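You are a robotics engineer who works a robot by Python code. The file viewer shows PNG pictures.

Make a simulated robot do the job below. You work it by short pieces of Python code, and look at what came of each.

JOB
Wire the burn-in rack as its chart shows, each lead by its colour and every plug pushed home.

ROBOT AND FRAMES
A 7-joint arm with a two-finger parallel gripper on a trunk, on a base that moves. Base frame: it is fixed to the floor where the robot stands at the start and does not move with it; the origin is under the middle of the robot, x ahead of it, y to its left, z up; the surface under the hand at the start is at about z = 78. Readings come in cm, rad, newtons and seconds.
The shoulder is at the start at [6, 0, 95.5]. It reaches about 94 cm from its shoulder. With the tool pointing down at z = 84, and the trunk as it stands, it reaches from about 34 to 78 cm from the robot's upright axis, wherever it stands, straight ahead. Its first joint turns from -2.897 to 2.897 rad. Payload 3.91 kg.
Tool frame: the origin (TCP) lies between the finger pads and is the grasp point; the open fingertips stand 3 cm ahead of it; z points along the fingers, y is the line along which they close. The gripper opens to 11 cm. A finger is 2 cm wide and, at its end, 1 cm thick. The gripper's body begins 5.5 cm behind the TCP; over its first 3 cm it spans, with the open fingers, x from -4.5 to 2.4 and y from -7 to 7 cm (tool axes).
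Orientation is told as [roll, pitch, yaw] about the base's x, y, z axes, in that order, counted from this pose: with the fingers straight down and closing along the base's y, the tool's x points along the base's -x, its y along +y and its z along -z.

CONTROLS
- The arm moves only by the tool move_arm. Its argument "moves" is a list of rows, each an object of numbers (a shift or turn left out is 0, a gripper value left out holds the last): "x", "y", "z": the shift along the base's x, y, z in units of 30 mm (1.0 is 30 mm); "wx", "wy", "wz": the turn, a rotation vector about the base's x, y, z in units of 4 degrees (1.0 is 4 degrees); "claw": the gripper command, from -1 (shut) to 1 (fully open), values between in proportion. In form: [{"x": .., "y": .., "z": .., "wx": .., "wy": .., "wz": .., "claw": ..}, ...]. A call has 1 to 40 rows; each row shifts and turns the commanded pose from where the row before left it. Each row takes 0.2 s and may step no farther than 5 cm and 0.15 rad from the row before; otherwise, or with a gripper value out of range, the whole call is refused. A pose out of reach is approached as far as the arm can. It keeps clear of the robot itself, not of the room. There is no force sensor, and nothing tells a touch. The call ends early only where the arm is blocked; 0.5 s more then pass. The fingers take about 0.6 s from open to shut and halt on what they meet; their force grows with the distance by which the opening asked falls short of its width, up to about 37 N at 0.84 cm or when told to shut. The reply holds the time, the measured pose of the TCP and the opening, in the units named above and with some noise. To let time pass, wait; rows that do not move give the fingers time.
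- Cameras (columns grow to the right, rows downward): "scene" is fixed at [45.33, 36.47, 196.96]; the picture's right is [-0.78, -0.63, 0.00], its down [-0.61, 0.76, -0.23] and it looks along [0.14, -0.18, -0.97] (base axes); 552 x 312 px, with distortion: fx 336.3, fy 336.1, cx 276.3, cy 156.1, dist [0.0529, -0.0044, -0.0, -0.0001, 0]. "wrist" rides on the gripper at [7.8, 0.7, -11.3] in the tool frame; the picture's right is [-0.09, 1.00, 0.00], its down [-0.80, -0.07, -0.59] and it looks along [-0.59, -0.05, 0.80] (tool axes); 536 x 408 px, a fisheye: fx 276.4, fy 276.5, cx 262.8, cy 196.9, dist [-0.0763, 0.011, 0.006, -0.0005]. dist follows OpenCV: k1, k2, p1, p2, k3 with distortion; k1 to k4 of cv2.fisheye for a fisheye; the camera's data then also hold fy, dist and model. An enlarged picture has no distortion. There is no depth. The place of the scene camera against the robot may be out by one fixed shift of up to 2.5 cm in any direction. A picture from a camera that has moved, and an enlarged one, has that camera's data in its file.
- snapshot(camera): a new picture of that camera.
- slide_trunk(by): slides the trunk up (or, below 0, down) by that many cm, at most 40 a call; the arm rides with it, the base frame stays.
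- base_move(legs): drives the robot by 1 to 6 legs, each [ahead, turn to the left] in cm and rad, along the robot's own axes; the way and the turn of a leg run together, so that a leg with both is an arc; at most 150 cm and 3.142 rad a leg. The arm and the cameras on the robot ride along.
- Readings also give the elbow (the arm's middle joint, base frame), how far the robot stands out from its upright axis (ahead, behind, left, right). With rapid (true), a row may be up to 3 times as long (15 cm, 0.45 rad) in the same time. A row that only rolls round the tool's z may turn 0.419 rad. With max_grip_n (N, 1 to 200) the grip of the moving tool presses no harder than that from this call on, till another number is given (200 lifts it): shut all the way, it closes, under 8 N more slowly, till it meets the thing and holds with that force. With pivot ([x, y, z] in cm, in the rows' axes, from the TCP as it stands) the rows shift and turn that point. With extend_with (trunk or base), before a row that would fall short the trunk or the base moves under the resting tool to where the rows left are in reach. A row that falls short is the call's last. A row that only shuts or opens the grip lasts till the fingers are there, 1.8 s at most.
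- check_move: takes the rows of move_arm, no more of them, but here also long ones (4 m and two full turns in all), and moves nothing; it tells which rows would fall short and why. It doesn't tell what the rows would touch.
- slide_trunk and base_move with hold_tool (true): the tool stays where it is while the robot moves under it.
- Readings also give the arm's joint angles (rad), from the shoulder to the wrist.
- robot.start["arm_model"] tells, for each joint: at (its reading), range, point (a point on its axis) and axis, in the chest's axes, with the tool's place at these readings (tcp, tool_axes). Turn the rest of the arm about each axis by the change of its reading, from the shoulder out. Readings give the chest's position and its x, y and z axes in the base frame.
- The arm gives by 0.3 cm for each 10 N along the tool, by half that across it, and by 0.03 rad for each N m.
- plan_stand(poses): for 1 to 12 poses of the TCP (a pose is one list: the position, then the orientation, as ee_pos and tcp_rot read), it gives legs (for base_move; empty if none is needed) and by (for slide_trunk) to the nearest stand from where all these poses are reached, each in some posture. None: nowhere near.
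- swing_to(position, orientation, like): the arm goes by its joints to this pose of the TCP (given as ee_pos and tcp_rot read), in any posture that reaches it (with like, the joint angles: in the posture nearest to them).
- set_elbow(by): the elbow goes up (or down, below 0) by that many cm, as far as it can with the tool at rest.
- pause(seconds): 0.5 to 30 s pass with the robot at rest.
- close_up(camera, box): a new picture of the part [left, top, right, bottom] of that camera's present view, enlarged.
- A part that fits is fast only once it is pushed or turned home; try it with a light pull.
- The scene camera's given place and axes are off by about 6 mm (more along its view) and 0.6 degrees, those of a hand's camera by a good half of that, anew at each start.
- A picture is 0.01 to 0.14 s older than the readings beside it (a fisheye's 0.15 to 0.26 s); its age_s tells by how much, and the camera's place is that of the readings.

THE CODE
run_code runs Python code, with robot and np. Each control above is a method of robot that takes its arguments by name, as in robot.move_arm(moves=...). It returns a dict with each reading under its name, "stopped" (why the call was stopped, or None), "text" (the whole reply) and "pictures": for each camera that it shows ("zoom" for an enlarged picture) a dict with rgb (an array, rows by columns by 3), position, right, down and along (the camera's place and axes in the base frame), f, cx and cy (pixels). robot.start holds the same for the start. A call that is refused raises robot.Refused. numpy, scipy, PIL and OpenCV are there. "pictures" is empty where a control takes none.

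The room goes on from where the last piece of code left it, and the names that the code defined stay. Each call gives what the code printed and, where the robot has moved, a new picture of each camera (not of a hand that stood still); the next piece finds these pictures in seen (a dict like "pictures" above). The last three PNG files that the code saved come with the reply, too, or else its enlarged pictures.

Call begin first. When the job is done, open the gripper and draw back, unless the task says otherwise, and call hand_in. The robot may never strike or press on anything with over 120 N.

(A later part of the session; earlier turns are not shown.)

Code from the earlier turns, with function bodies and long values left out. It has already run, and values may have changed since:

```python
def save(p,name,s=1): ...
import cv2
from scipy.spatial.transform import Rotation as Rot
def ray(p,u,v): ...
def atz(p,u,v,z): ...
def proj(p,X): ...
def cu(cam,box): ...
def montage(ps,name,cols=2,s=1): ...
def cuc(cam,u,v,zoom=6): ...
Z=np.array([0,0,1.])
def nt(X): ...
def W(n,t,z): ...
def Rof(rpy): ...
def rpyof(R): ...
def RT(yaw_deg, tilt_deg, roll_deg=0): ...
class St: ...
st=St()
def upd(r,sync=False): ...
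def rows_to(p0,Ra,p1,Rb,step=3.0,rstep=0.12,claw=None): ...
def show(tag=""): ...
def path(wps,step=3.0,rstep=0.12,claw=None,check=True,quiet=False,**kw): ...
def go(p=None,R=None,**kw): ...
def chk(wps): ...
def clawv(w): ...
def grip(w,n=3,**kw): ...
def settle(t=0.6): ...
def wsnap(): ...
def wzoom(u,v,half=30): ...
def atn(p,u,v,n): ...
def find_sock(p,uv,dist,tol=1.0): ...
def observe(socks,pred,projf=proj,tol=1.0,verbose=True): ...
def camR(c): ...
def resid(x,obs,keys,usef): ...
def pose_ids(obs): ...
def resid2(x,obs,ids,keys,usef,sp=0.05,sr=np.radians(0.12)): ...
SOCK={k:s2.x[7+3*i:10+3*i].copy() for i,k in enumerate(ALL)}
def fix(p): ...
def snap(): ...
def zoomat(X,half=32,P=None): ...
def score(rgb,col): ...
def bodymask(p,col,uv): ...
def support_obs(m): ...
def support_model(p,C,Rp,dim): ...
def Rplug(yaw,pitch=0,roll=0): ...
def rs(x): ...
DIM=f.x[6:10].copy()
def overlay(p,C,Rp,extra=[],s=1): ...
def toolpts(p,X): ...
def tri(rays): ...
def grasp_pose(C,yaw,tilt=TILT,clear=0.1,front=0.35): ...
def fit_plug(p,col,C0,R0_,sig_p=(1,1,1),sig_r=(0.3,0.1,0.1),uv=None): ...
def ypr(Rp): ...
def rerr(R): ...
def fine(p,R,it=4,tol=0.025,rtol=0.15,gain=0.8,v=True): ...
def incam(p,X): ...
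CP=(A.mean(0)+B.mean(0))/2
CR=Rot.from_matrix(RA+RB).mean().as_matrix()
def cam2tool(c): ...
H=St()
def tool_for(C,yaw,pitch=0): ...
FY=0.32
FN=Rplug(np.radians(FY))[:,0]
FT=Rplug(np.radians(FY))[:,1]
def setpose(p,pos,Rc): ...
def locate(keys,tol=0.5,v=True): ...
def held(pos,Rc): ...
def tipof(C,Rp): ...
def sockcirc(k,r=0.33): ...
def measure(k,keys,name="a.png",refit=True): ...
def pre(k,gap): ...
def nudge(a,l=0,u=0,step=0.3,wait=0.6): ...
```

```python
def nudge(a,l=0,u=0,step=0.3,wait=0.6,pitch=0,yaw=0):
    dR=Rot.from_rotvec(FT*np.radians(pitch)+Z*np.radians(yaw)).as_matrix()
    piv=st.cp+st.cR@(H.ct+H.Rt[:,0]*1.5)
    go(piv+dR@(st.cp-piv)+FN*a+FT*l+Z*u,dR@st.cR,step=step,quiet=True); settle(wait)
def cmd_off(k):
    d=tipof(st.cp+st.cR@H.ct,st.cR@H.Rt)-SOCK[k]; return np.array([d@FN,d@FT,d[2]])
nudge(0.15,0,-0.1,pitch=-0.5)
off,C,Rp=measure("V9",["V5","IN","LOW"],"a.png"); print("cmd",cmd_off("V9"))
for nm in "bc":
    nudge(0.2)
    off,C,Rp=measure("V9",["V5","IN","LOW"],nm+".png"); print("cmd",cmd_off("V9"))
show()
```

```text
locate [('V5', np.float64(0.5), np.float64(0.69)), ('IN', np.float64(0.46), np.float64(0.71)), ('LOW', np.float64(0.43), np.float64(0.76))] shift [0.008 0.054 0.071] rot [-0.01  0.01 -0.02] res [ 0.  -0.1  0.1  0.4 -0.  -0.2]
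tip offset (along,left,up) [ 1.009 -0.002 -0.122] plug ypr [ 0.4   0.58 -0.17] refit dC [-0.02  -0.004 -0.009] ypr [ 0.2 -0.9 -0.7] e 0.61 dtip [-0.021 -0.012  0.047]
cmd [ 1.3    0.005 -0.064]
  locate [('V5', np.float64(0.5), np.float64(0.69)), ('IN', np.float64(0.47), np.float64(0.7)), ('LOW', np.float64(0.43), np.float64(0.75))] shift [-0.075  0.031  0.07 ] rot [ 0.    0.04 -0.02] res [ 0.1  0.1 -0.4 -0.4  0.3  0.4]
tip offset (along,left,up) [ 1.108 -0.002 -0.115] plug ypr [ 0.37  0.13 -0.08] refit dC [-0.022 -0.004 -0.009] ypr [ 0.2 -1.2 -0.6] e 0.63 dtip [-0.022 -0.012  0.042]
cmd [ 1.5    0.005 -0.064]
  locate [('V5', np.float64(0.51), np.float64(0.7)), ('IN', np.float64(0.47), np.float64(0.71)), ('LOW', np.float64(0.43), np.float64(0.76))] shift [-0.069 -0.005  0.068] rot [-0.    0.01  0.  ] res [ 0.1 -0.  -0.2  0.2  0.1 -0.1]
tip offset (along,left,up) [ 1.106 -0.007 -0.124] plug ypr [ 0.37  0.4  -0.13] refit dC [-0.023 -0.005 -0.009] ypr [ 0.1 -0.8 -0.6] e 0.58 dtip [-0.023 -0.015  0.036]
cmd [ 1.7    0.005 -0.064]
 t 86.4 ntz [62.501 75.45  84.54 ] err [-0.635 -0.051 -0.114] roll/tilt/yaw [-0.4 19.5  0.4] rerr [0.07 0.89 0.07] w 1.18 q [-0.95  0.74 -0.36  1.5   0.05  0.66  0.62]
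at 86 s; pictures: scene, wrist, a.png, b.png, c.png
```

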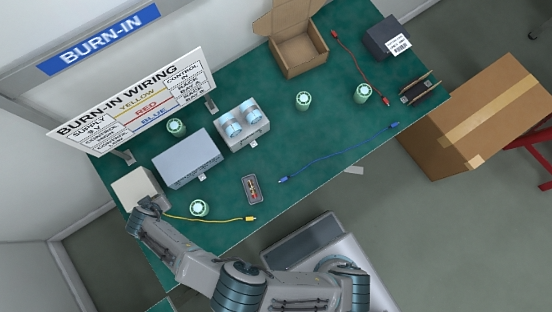

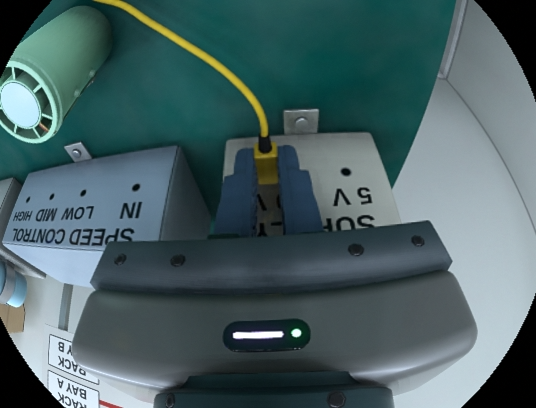

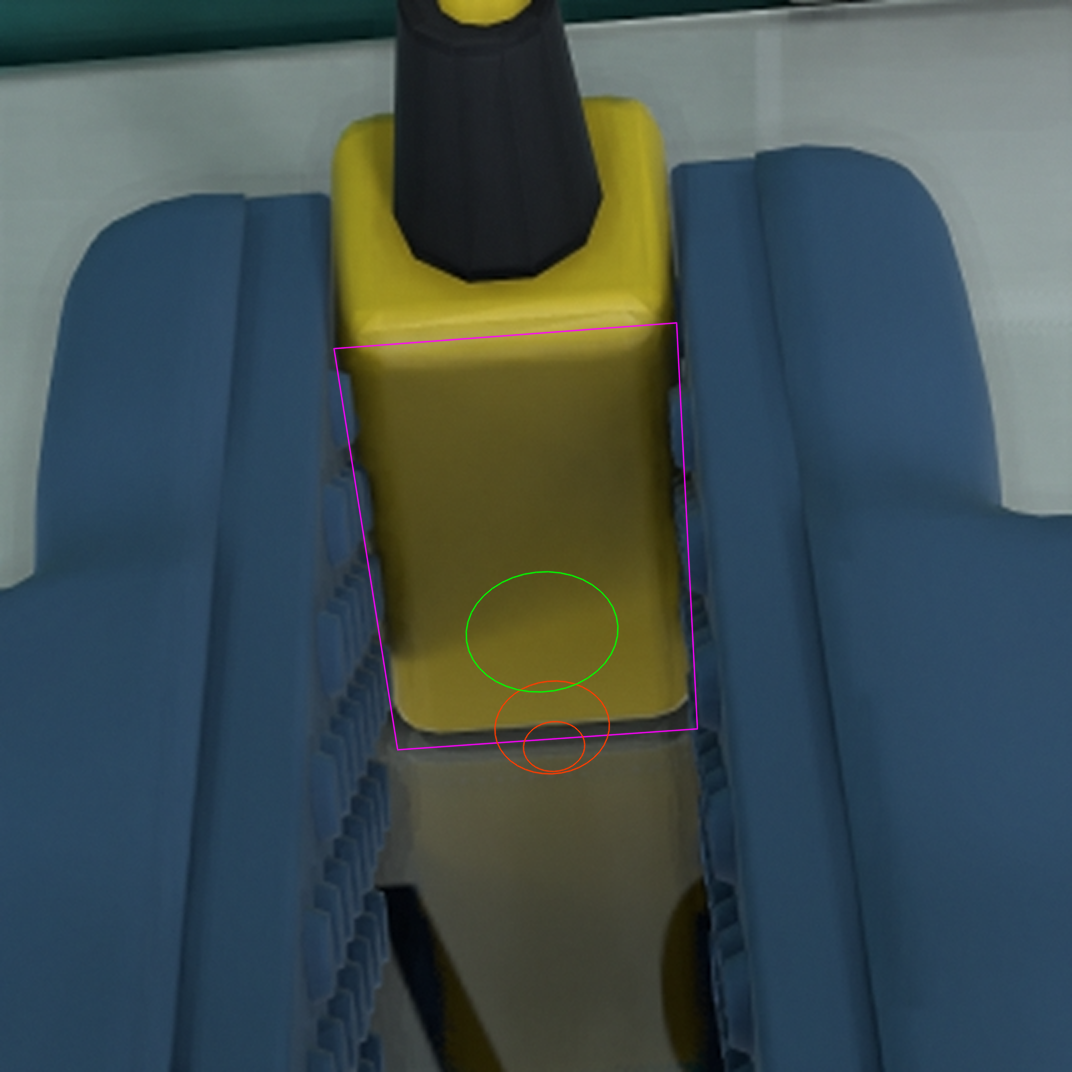

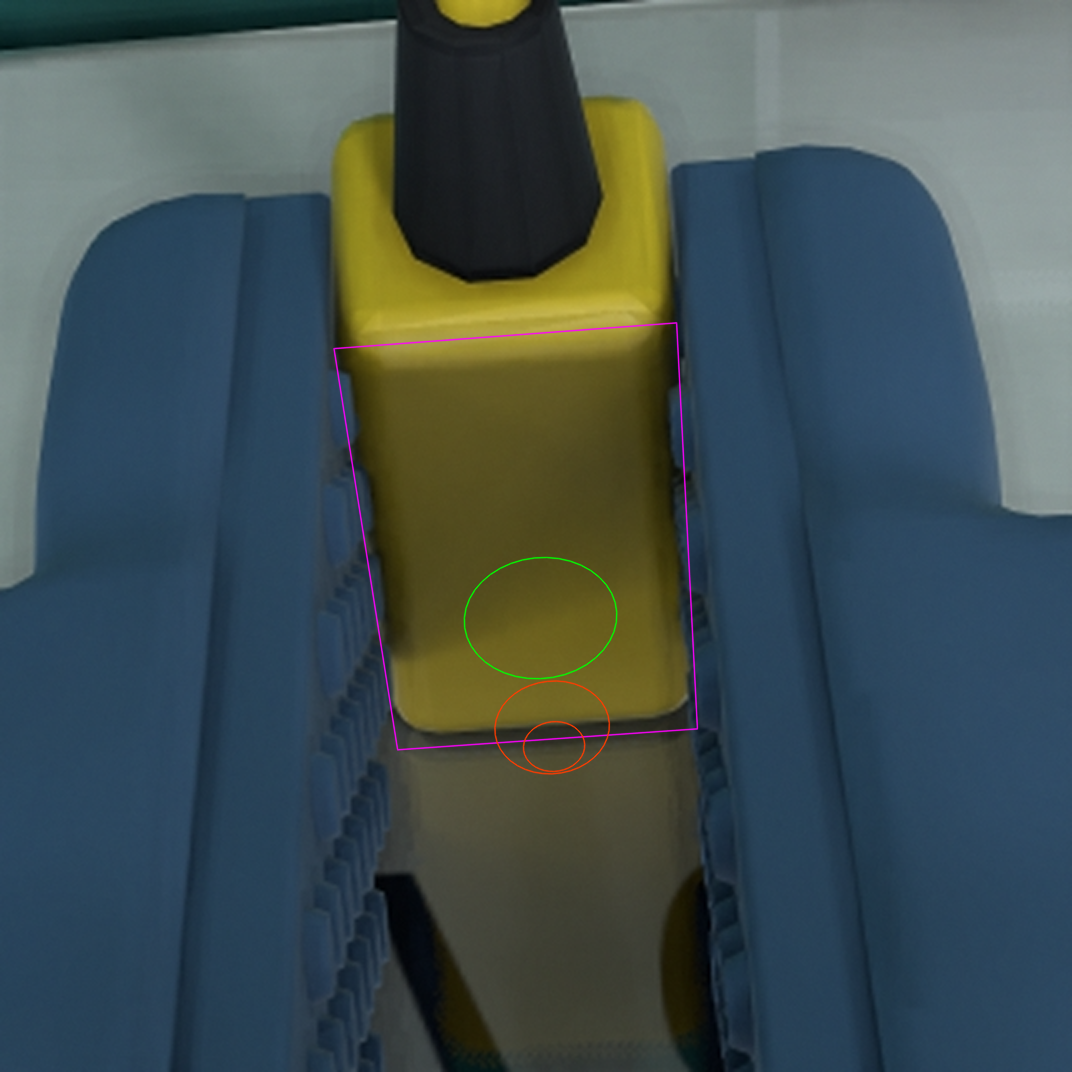

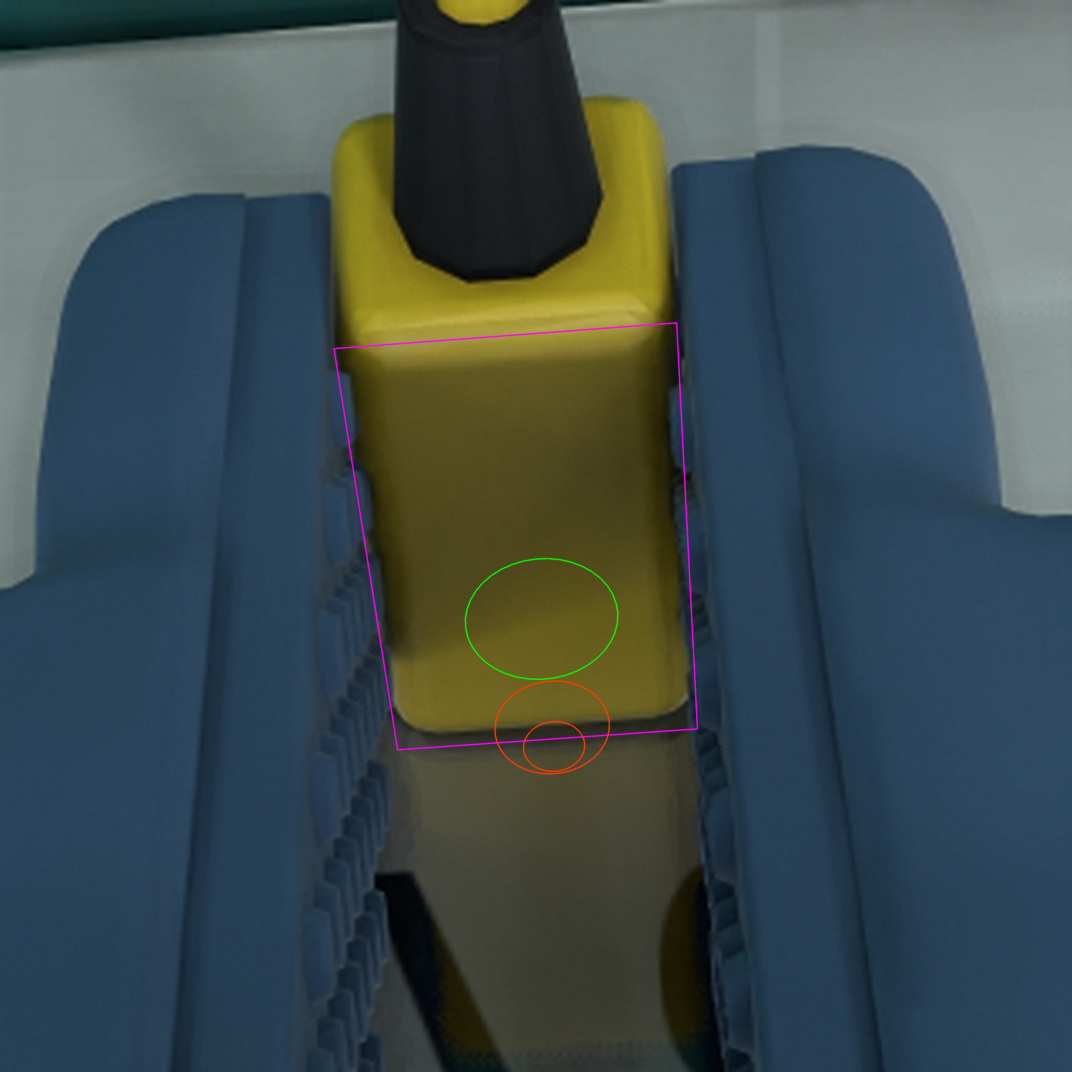

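```python
def quick(k,keys):
    pos,Rc,P,zs,n=locate(keys,v=False)
    C,Rp=held(pos,Rc); d=tipof(C,Rp)-SOCK[k]; off=np.array([d@FN,d@FT,d[2]])
    print("  n",n,"off",off,"cmd",cmd_off(k),"ypr",ypr(Rp).round(2)); return off
KK=["V5","IN","LOW"]
nudge(-0.55,0,-0.03,pitch=0.4); quick("V9",KK)
nudge(-0.15); quick("V9",KK)
nudge(-0.1); quick("V9",KK)
save(cu("wrist",[200,120,336,230]),"a.png")
```

```text
n 3 off [ 1.111 -0.004 -0.12 ] cmd [ 1.15   0.005 -0.099] ypr [ 0.21  0.21 -0.17]
  n 3 off [ 1.112 -0.002 -0.118] cmd [ 1.     0.005 -0.099] ypr [ 0.19  0.02 -0.16]
  n 3 off [ 1.106 -0.004 -0.111] cmd [ 0.9    0.005 -0.099] ypr [ 0.32 -0.18 -0.06]
at 90 s; pictures: scene, wrist, a.png
```

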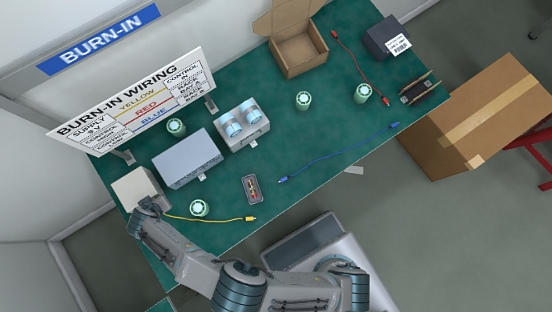

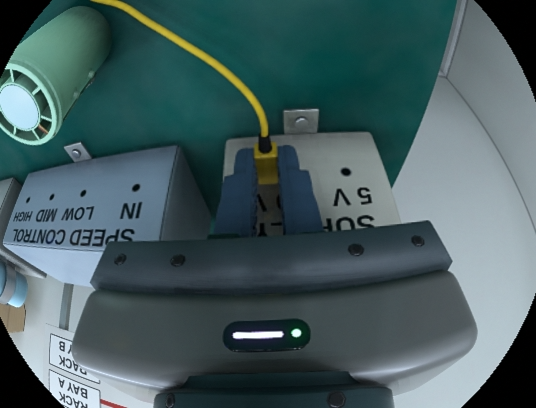

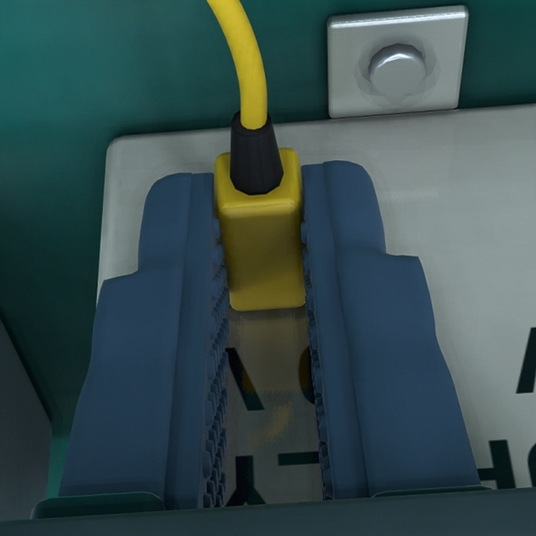

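```python
nudge(0.5); quick("V9",KK); nudge(-0.25); quick("V9",KK)
def release():
    grip(2.8,4)
    path([(st.cp-FN*0.6+Z*2.0,None),(st.cp-FN*1.5+Z*8,None)],step=1.0); settle(0.5)
release()
def seatC(k): return SOCK[k]-FN*DIM[0]/2
def inspect(k,col,keys,name="a.png",half=34):
    pos,Rc,P,zs,n=locate(keys)
    C=seatC(k); P=setpose(P,pos,Rc); uv=proj(P,C)[0]
    z=setpose(fix(wzoom(uv[0],uv[1],half)),pos,Rc)
    C2,Rp2,e=fit_plug(z,col,C,Rplug(np.radians(FY)),sig_p=(0.5,0.5,0.5))
    d=C2-C; print(k,"fit minus seated (along,left,up)",np.array([d@FN,d@FT,d[2]]),ypr(Rp2).round(1),round(e,2))
    im=overlay(z,C,Rplug(np.radians(FY)),s=2)
    if name: save({"rgb":im},name)
    return z
z=inspect("V9","y",KK)
```

```text
n 3 off [ 1.108 -0.002 -0.121] cmd [ 1.4    0.005 -0.099] ypr [ 0.27  0.45 -0.26]
  n 3 off [ 1.103 -0.003 -0.112] cmd [ 1.15   0.005 -0.099] ypr [ 0.26  0.16 -0.14]
grip t 93.6 ntz [62.598 75.407 84.6  ] err [-0.006 -0.092 -0.043] roll/tilt/yaw [ 0.1 19.9  0.2] rerr [ 0.25  0.   -0.06] w 2.8 q [-0.95  0.73 -0.36  1.52  0.04  0.65  0.62] 
 t 96.1 ntz [61.021 75.469 92.56 ] err [-0.083 -0.022 -0.083] roll/tilt/yaw [ 0.1 19.9  0.2] rerr [ 0.25  0.   -0.06] w 2.8 q [-0.99  0.6  -0.38  1.49  0.01  0.8   0.63] 
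  locate [('V5', np.float64(0.43), np.float64(0.68)), ('IN', np.float64(0.41), np.float64(0.68)), ('LOW', np.float64(0.39), np.float64(0.71))] shift [0.053 0.028 0.024] rot [-0.01 -0.01 -0.02] res [-0.1 -0.3  0.5  0.9 -0.3 -0.6]
V9 fit minus seated (along,left,up) [ 0.056  0.003 -0.037] [-0.2  0.6 -1.3] 0.17
at 97 s; pictures: scene, wrist, a.png
```

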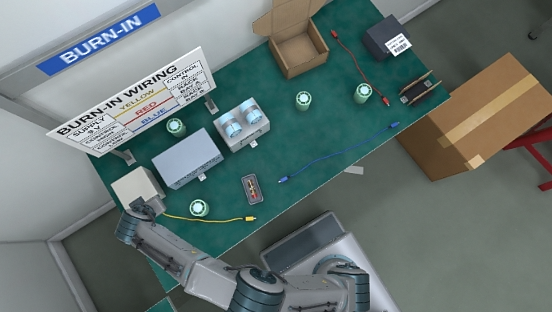

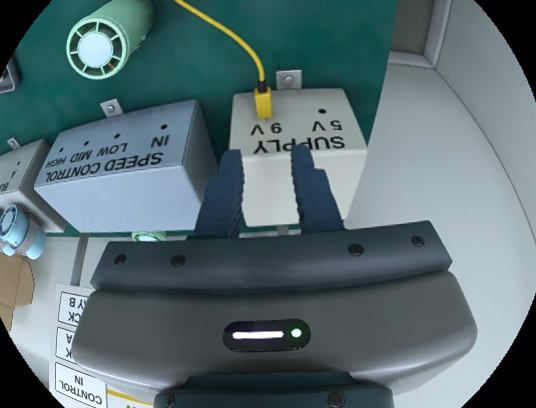

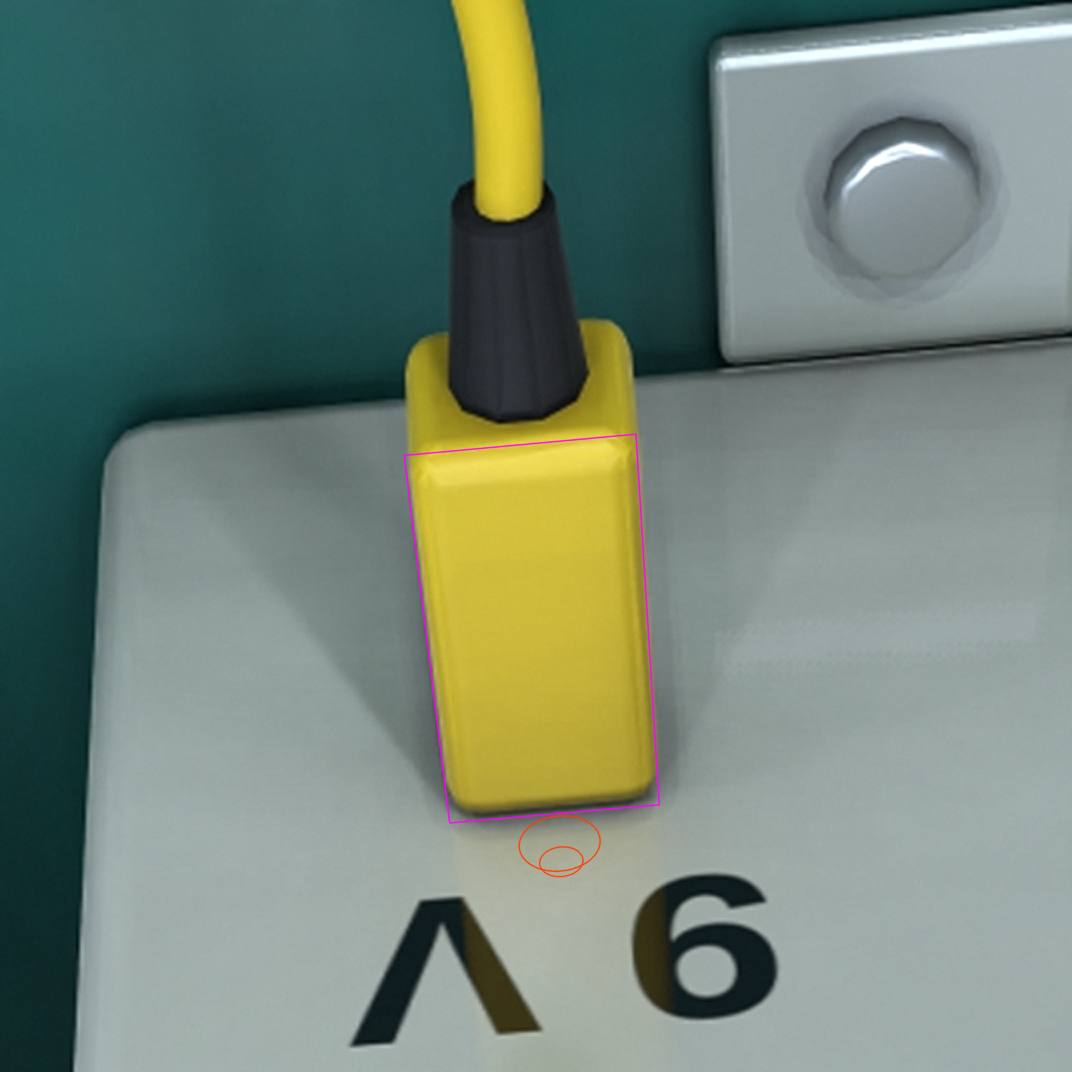

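```python
def scene(): return robot.snapshot(camera="scene")["pictures"]["scene"]
S=scene()
SOFF=W(40.72,55.82,0)-np.r_[atz(robot.start["pictures"]["scene"],244,229,78.9)[:2],0]; print("scene offset",nt(SOFF))
def scene_plug(col,u,v,name="b.png"):
    z=cuc("scene",u,v); o,d=ray(scene(),u,v); uv=proj(z,o+d*100)[0]
    m=(cv2.GaussianBlur(score(z["rgb"],col),(0,0),0.7)>0).astype(np.uint8)
    m=cv2.morphologyEx(m,cv2.MORPH_OPEN,cv2.getStructuringElement(cv2.MORPH_ELLIPSE,(13,13)))
    n,l,stt,c=cv2.connectedComponentsWithStats(m)
    i=1+np.argmin(np.hypot(*(c[1:]-uv).T)); ys,xs=np.nonzero(l==i)
    X=np.array([atz(z,x,y,78.9) for x,y in zip(xs[::3],ys[::3])]); C=X.mean(0)
    w,V=np.linalg.eigh(np.cov(nt(X)[:,:2].T)); a=np.degrees(np.arctan2(V[1,1],V[0,1]))
    C=C+SOFF; C[2]=78.75
    print("scene plug",nt(C),"axis",round(a,1),"or",round((a+360)%360-180,1)); save(z,name); return C,a
C,a=scene_plug("y",253,218)
```

```text
scene offset [ 0.361 -0.458  0.   ]
scene plug [42.647 52.356 78.75 ] axis 57.9 or -122.1
at 97 s; pictures: b.png
```

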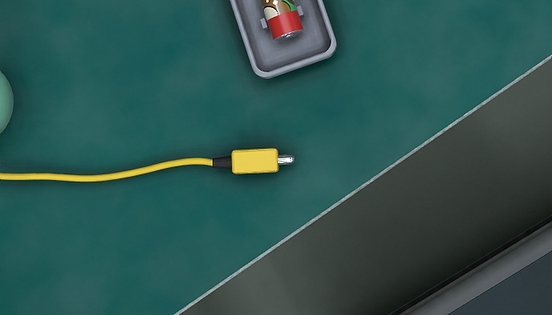

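```python
def yawpath(p1,y0,y1,tilt=20):
    n=int(max(1,np.ceil(abs(y1-y0)/30)))
    return [(st.cp+(p1-st.cp)*(i+1)/n,RT(y0+(y1-y0)*(i+1)/n,tilt)) for i in range(n)]
def campose_avg(P):
    pos=(P["position"]+st.cp+st.cR@CP+st.p+st.R@CP)/3
    return pos,Rot.from_matrix([camR(P),st.R@CR]).mean().as_matrix()
def look_plug(col,C,yaw,name="a.png",half=40):
    P=snap(); pos,Rc=campose_avg(P); P=setpose(P,pos,Rc)
    uv=proj(P,C)[0]; z=setpose(fix(wzoom(uv[0],uv[1],half)),pos,Rc)
    C1,Rp1,e=fit_plug(z,col,C,Rplug(np.radians(yaw)),sig_p=(2,2,2))
    d=C1-pos; C2=pos+d*(78.76-pos[2])/d[2]
    y=ypr(Rp1); y[0]=yaw+((y[0]-yaw+180)%360-180)
    print("plug fit",nt(C1),"on-plane",nt(C2),"ypr",y.round(1),"e",round(e,2))
    if name: save({"rgb":overlay(z,C1,Rp1)},name)
    return C2,y[0],z,(C1,Rp1)
yaw=-122.1
gp,gR=grasp_pose(C,yaw)
wps=yawpath(gp+[0,0,11],0,yaw)+[(gp+[0,0,4],gR)]
chk(wps+[(gp,gR)])
path(wps,step=2.5); settle(0.7)
C,yaw,z,_=look_plug("y",C,yaw)
```

```text
every row is in reach
 t 101.6 ntz [43.259 53.328 85.42 ] err [0.067 0.105 0.049] roll/tilt/yaw [  -0.2   19.9 -121.9] rerr [0.2  0.02 0.1 ] w 2.8 q [-1.33  0.56 -0.99  2.11  0.29  1.    2.23] 
plug fit [42.34  52.884 78.69 ] on-plane [42.375 52.931 78.76 ] ypr [-120.9    0.2    0.2] e 0.23
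at 102 s; pictures: scene, wrist, a.png
```

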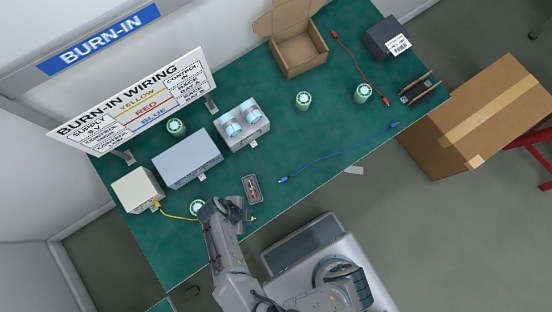

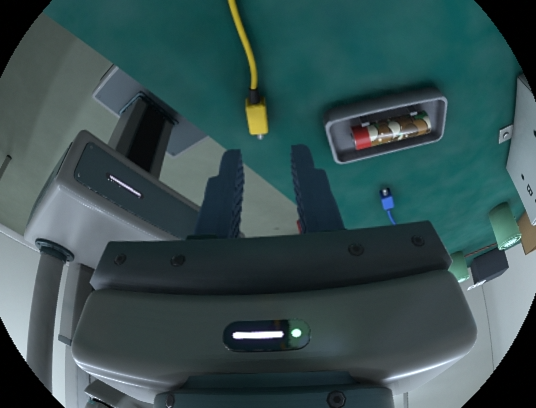

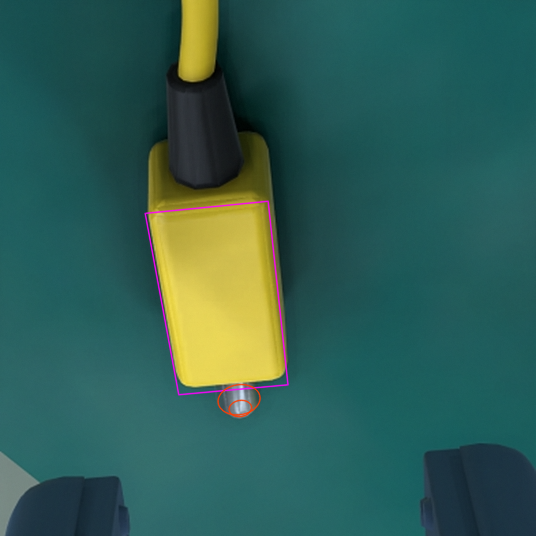

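```python
CP[1]+=0.06   # held plug lies on the grip's mid-plane
def pick(col,C,yaw,lift=3.5):
    gp,gR=grasp_pose(C,yaw)
    go(gp+[0,0,1.5],gR,step=1.0,quiet=True); settle(0.6)
    C,yaw,z,_=look_plug(col,C,yaw,None)
    gp,gR=grasp_pose(C,yaw)
    path([(gp+[0,0,1.2],gR),(gp,gR)],step=0.4); settle(0.6)
    Ca,ya,zo,(Co,Ro)=look_plug(col,C,yaw,None)
    print("open: in cam",incam(zo,Co),"plane",incam(zo,Ca),"tool",cam2tool(incam(zo,Ca)))
    grip(1.8,2); grip(0,4); settle(0.5)
    Cb,yb,zc,(Cc,Rc_)=look_plug(col,C,yaw,None)
    print("shut: in cam",incam(zc,Cc),"plane",incam(zc,Cb))
    dep=(incam(zo,Ca)[2]+incam(zc,Cb)[2])/2
    c=incam(zc,Cc); H.col=col; H.cc=c*dep/c[2]
    H.Rc=camR(zc).T@Rplug(np.radians(yb)); H.ct=cam2tool(H.cc); H.Rt=CR@H.Rc
    print("H.cc",H.cc,"ct",H.ct)
    go(st.cp+[0,0,lift],None,step=1.0); settle(0.5)
    P=snap(); C4,R4=held(P["position"],camR(P)); z4=zoomat(C4,40,P); C5,R5,e=fit_plug(z4,col,C4,R4,sig_p=(.5,.5,.5))
    print("lifted: in cam",incam(z4,C5),ypr(R5).round(1),"model",ypr(R4).round(1),round(e,2))
    montage([overlay(zo,Co,Ro),overlay(z4,C4,R4)],"a.png")
    return yb
yb=pick("y",C,yaw)
```

```text
plug fit [42.359 52.886 78.66 ] on-plane [42.414 52.972 78.76 ] ypr [-120.7   -0.3    0.6] e 0.27
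 t 104.9 ntz [42.974 53.952 81.58 ] err [0.037 0.1   0.199] roll/tilt/yaw [  -0.2   19.9 -120.5] rerr [0.16 0.06 0.17] w 2.8 q [-1.29  0.64 -0.92  2.14  0.35  0.91  2.2 ] 
plug fit [42.473 52.781 78.666] on-plane [42.53  52.873 78.76 ] ypr [-120.7   -0.8    0.9] e 0.35
open: in cam [ 0.402 -2.132 16.584] plane [ 0.399 -2.114 16.442] tool [-0.127  0.136  2.957]
grip t 106.3 ntz [42.938 53.93  81.59 ] err [0.001 0.079 0.209] roll/tilt/yaw [  -0.2   19.9 -120.6] rerr [0.16 0.06 0.05] w 1.77 q [-1.29  0.64 -0.92  2.14  0.35  0.91  2.2 ] 
grip t 107.5 ntz [42.945 53.943 81.57 ] err [0.008 0.092 0.189] roll/tilt/yaw [  -0.2   19.9 -120.6] rerr [0.16 0.06 0.05] w 1.18 q [-1.29  0.64 -0.92  2.14  0.35  0.91  2.2 ] 
plug fit [42.36  52.909 78.686] on-plane [42.406 52.981 78.76 ] ypr [-120.3   -1.     0.7] e 0.29
shut: in cam [ 0.248 -2.116 16.519] plane [ 0.246 -2.102 16.407]
H.cc [ 0.246 -2.104 16.424] ct [-0.112 -0.016  2.937]
 t 109.2 ntz [42.928 53.896 84.94 ] err [-0.009  0.045  0.059] roll/tilt/yaw [  -0.2   19.9 -120.7] rerr [ 0.16  0.06 -0.06] w 1.18 q [-1.34  0.56 -0.98  2.12  0.29  0.99  2.23] 
lifted: in cam [ 0.249 -2.116 16.508] [-120.6   -1.5    0.1] model [-120.4   -0.     0.1] 0.31
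at 110 s; pictures: scene, wrist, a.png
```

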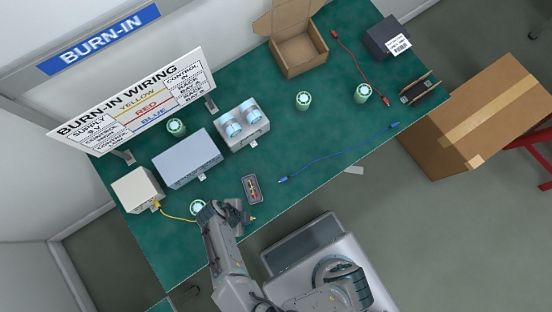

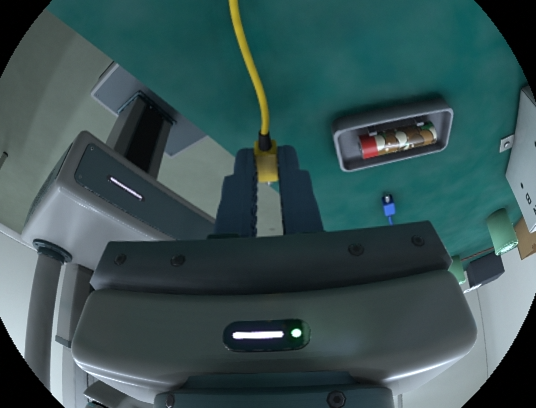

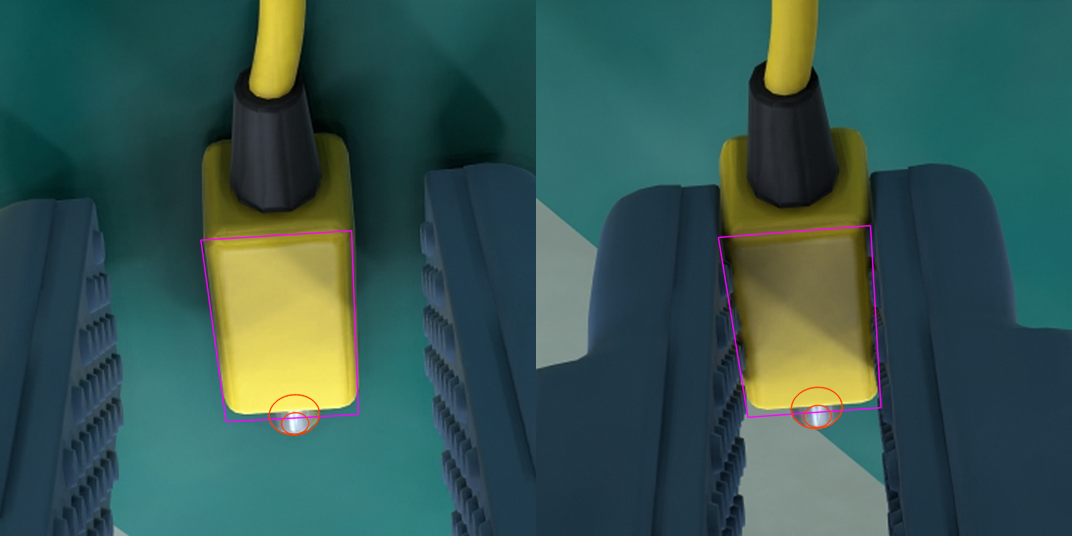

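```python
CT_DES=np.array([-0.15,0,2.70])
def pick(col,C,yaw,lift=3.5,approach=True):
    if approach:
        gp,gR=grasp_pose(C,yaw)
        go(gp+[0,0,1.5],gR,step=1.0,quiet=True); settle(0.6)
        C,yaw,z,_=look_plug(col,C,yaw,None)
        gp,gR=grasp_pose(C,yaw)
        path([(gp+[0,0,1.2],gR),(gp+[0,0,0.15],gR)],step=0.4); settle(0.6)
    for it in range(3):
        Ca,ya,zo,(Co,Ro)=look_plug(col,C,yaw,None)
        cm=incam(zo,Co); cm=cm*((cm[2]-0.1)+incam(zo,Ca)[2])/2/cm[2]
        ct=cam2tool(cm); d=st.R@(ct-CT_DES)
        print("open: in cam",incam(zo,Co),"plane",incam(zo,Ca),"tool",ct,"corr",nt(d))
        if np.abs(d).max()<0.08 or it==2: break
        d[2]=max(d[2],-0.35)
        go(st.cp+d*0.9,None,step=0.3,quiet=True); settle(0.6)
    grip(1.8,2); grip(0,4); settle(0.5)
    Cb,yb,zc,(Cc,Rc_)=look_plug(col,C,yaw,None)
    print("shut: in cam",incam(zc,Cc),"plane",incam(zc,Cb))
    dep=(incam(zo,Ca)[2]+incam(zc,Cb)[2]+incam(zo,Co)[2]-0.15+incam(zc,Cc)[2]-0.17)/4
    c=incam(zc,Cc); H.col=col; H.cc=c*dep/c[2]
    H.Rc=camR(zc).T@Rplug(np.radians(yb)); H.ct=cam2tool(H.cc); H.Rt=CR@H.Rc
    print("H.cc",H.cc,"ct",H.ct)
    go(st.cp+[0,0,lift],None,step=1.0); settle(0.5)
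    P=snap(); C4,R4=held(P["position"],camR(P)); z4=zoomat(C4,40,P); C5,R5,e=fit_plug(z4,col,C4,R4,sig_p=(.5,.5,.5))
    print("lifted: in cam",incam(z4,C5),ypr(R5).round(1),"model",ypr(R4).round(1),round(e,2))
    montage([overlay(zo,Co,Ro),overlay(z4,C4,R4)],"a.png")
    return yb
go(st.cp-[0,0,3.5],None,step=0.7); settle(0.5); grip(2.6,4); settle(0.5)
yb=pick("y",W(42.41,52.97,78.76),-120.5,approach=False)
```

```text
t 111.1 ntz [42.961 53.822 81.67 ] err [ 0.024 -0.029  0.289] roll/tilt/yaw [  -0.2   19.9 -120.6] rerr [0.16 0.06 0.05] w 1.18 q [-1.29  0.63 -0.91  2.13  0.35  0.91  2.2 ] 
grip t 112.8 ntz [43.025 53.716 81.5  ] err [ 0.088 -0.135  0.119] roll/tilt/yaw [  -0.2   20.  -120.5] rerr [0.12 0.11 0.17] w 2.57 q [-1.29  0.63 -0.91  2.14  0.35  0.91  2.2 ] 
plug fit [42.41  52.841 78.627] on-plane [42.492 52.97  78.76 ] ypr [-120.4   -1.     0.7] e 0.35
open: in cam [ 0.256 -2.197 16.494] plane [ 0.253 -2.17  16.293] tool [-0.007  0.001  2.916] corr [ 0.031  0.052 -0.252]
plug fit [42.325 52.861 78.607] on-plane [42.423 53.014 78.76 ] ypr [-120.4   -0.8    0.5] e 0.34
open: in cam [ 0.269 -1.959 16.514] plane [ 0.265 -1.931 16.279] tool [-0.2   -0.003  2.777] corr [-0.04  -0.061 -0.056]
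grip t 115.2 ntz [42.931 54.022 81.36 ] err [-0.034  0.124  0.206] roll/tilt/yaw [  -0.3   20.  -120.6] rerr [0.2  0.18 0.01] w 1.79 q [-1.29  0.64 -0.91  2.13  0.35  0.91  2.2 ] 
grip t 116.4 ntz [42.938 54.035 81.34 ] err [-0.027  0.136  0.186] roll/tilt/yaw [  -0.3   20.  -120.6] rerr [0.2  0.18 0.01] w 1.15 q [-1.29  0.64 -0.91  2.13  0.35  0.91  2.2 ] 
plug fit [42.255 52.789 78.534] on-plane [42.4   53.015 78.76 ] ypr [-120.3   -3.     0.4] e 0.87
shut: in cam [ 0.261 -1.943 16.643] plane [ 0.255 -1.902 16.295]
H.cc [ 0.256 -1.909 16.353] ct [-0.227 -0.016  2.764]
 t 118.1 ntz [43.019 54.008 84.89 ] err [0.054 0.109 0.236] roll/tilt/yaw [  -0.3   20.  -120.6] rerr [0.2  0.18 0.01] w 1.15 q [-1.34  0.57 -0.97  2.11  0.29  0.99  2.23] 
lifted: in cam [ 0.259 -1.936 16.565] [-120.4   -2.6    0.3] model [-120.3   -0.     0.1] 0.31
at 119 s; pictures: scene, wrist, a.png
```

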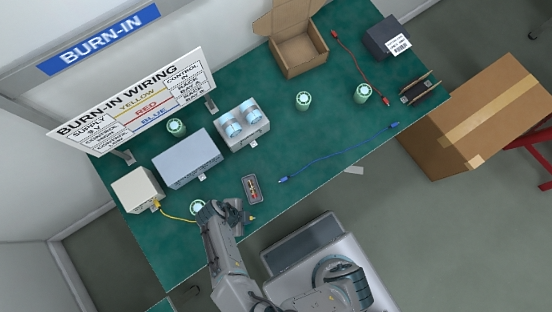

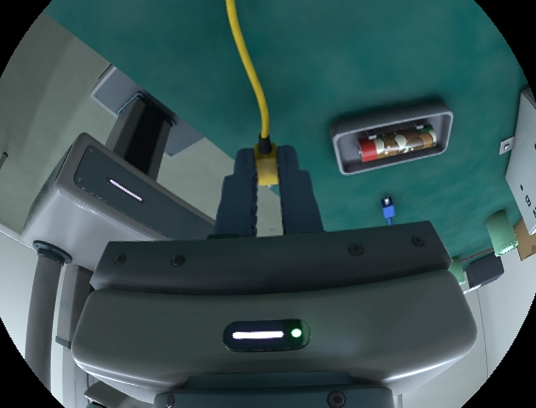

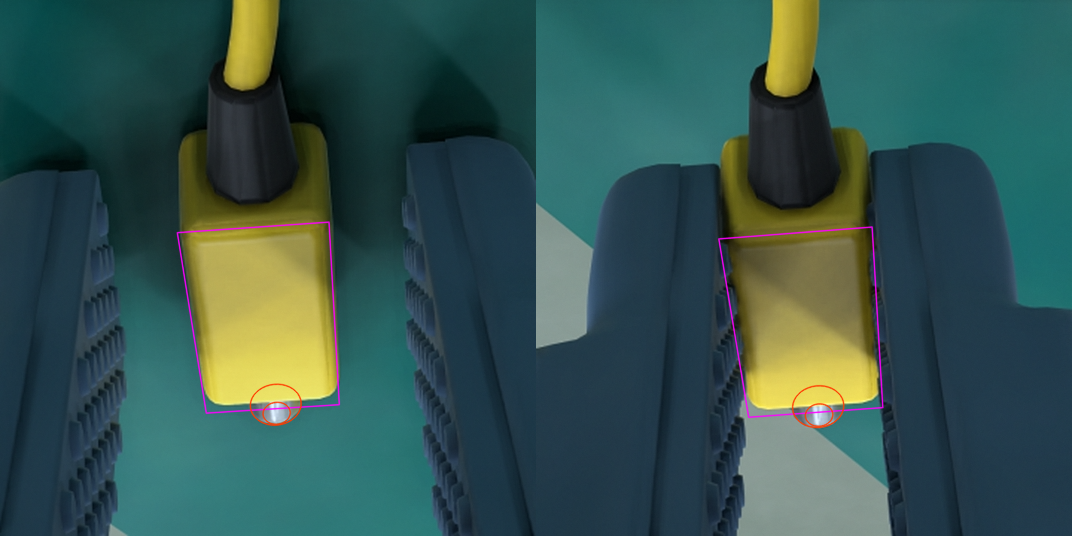

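```python
wps=[tool_for(W(41.5,59,83.5),-90),tool_for(W(42.5,65,84),-50),tool_for(W(46,70,84.5),-15),tool_for(W(52,71.5,85),0)]
chk(wps+[pre("IN",1.5)])
path(wps,step=1.5,rstep=0.1); settle(0.5)
```

```text
every row is in reach
 t 124.1 ntz [50.761 71.61  87.77 ] err [-0.082  0.077  0.25 ] roll/tilt/yaw [-0.2 19.8 -0.5] rerr [ 0.07  0.17 -0.25] w 1.15 q [-1.16  0.44 -0.43  1.93 -0.1   0.55  0.82]
at 125 s; pictures: scene, wrist
```

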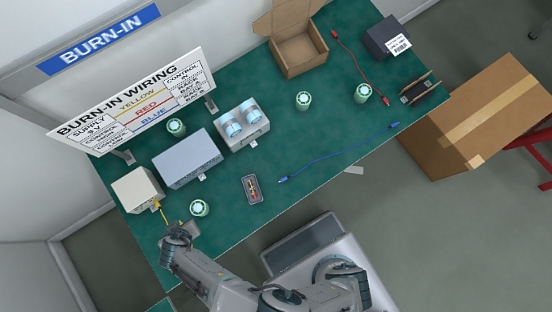

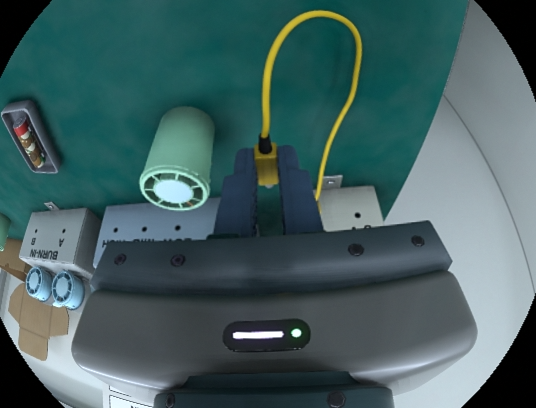

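```python
path([tool_for(W(60.5,70.5,83.5),FY),pre("IN",1.3)],step=1.0); settle(0.7)
KK=["LOW","MID","HIGH","V5"]
off,C,Rp=measure("IN",["IN"]+KK)
```

```text
t 127.8 ntz [60.054 66.389 84.78 ] err [-0.17   0.27   0.108] roll/tilt/yaw [-0.3 19.8  0. ] rerr [-0.05  0.15 -0.04] w 1.15 q [-0.85  0.57 -0.32  1.8  -0.02  0.5   0.56] 
  locate [('IN', np.float64(0.54), np.float64(0.66)), ('LOW', np.float64(0.52), np.float64(0.68)), ('MID', np.float64(0.49), np.float64(0.71)), ('HIGH', np.float64(0.46), np.float64(0.74)), ('V5', np.float64(0.48), np.float64(0.79))] shift [0.057 0.021 0.027] rot [-0.    0.04  0.08] res [ 0.3  0.2 -0.1  0.2 -0.6 -0.7  0.5  0.2 -0.   0. ]
tip offset (along,left,up) [-1.314  0.166  0.074] plug ypr [0.26 0.11 0.02] refit dC [ 0.127  0.004 -0.119] ypr [-0.4 -1.6 -0.8] e 0.53 dtip [ 0.126 -0.023 -0.054]
at 128 s; pictures: scene, wrist, a.png
```

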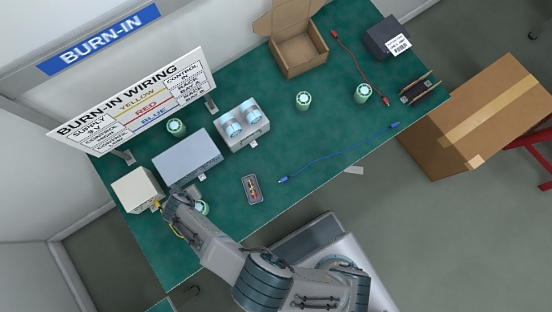

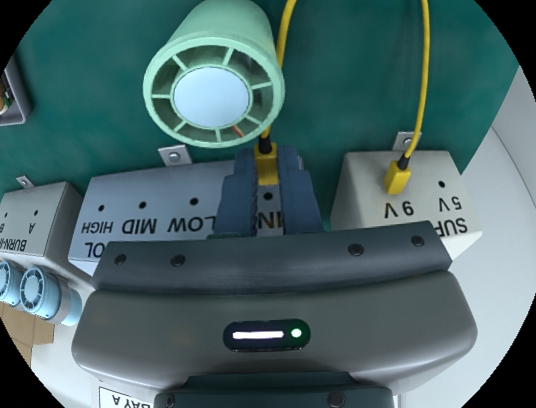

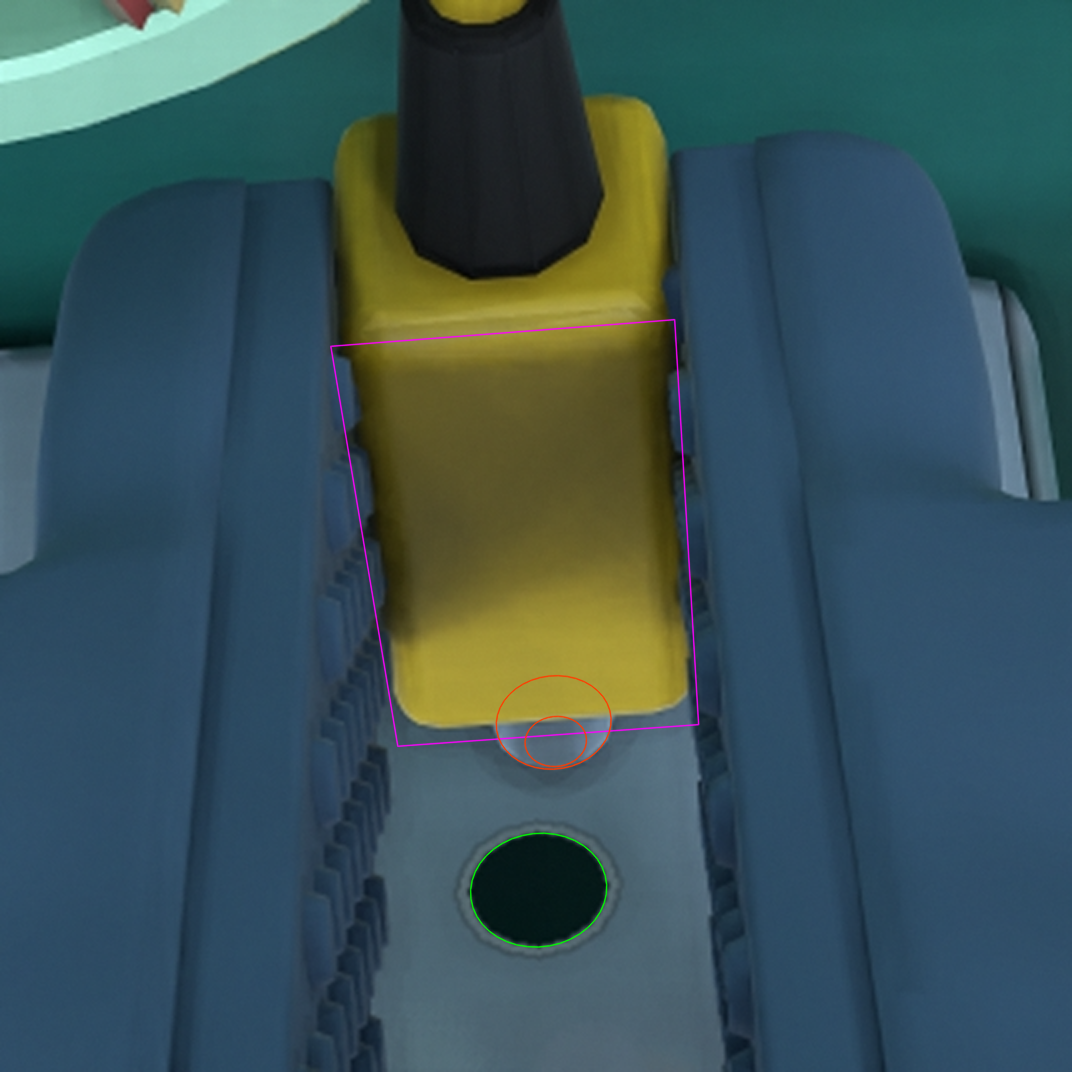

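```python
def align(k,keys,off,gap=0.3,it=4):
    for i in range(it):
        nudge(-gap-off[0] if i==0 else np.clip(-gap-off[0],-0.1,0.05),-off[1]*(1 if i==0 else 0.8),-off[2]*(1 if i==0 else 0.8))
        off=quick(k,keys)
        if abs(off[1])<0.03 and abs(off[2])<0.035: break
    return off
off=align("IN",KK,off)
measure("IN",KK,"a.png")
nudge(0.3); quick("IN",KK)
nudge(0.3); off,_,_=measure("IN",KK,"b.png"); print(cmd_off("IN"))
```

```text
n 4 off [-0.277 -0.103 -0.086] cmd [-0.286 -0.166 -0.074] ypr [0.25 0.14 0.01]
  n 4 off [-0.356 -0.022  0.033] cmd [-0.309 -0.084 -0.005] ypr [0.26 0.27 0.01]
  locate [('LOW', np.float64(0.51), np.float64(0.68)), ('MID', np.float64(0.48), np.float64(0.71)), ('HIGH', np.float64(0.45), np.float64(0.75)), ('V5', np.float64(0.47), np.float64(0.8))] shift [ 0.103 -0.008  0.01 ] rot [-0.01  0.02  0.03] res [ 0.   0.6 -0.2 -0.4  0.2 -0.1  0.  -0.1]
tip offset (along,left,up) [-0.356 -0.022  0.033] plug ypr [0.26 0.27 0.01] refit dC [ 0.106  0.004 -0.105] ypr [-0.3 -1.4 -0.7] e 0.56 dtip [ 0.105 -0.015 -0.041]
  n 4 off [-0.048  0.017  0.039] cmd [-0.009 -0.084 -0.005] ypr [0.26 0.16 0.  ]
  locate [('LOW', np.float64(0.5), np.float64(0.68)), ('MID', np.float64(0.47), np.float64(0.71)), ('HIGH', np.float64(0.44), np.float64(0.75)), ('V5', np.float64(0.46), np.float64(0.81))] shift [0.099 0.065 0.073] rot [-0.01 -0.01  0.04] res [-0.4  0.6  0.9  0.5 -0.5 -0.9 -0.  -0.2]
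tip offset (along,left,up) [ 0.198 -0.006 -0.013] plug ypr [ 0.2   0.5  -0.07] refit dC [ 0.115  0.003 -0.122] ypr [-0.1 -1.2 -0.4] e 0.59 dtip [ 0.114 -0.01  -0.055]
[ 0.291 -0.084 -0.005]
at 134 s; pictures: scene, wrist, a.png, b.png
```

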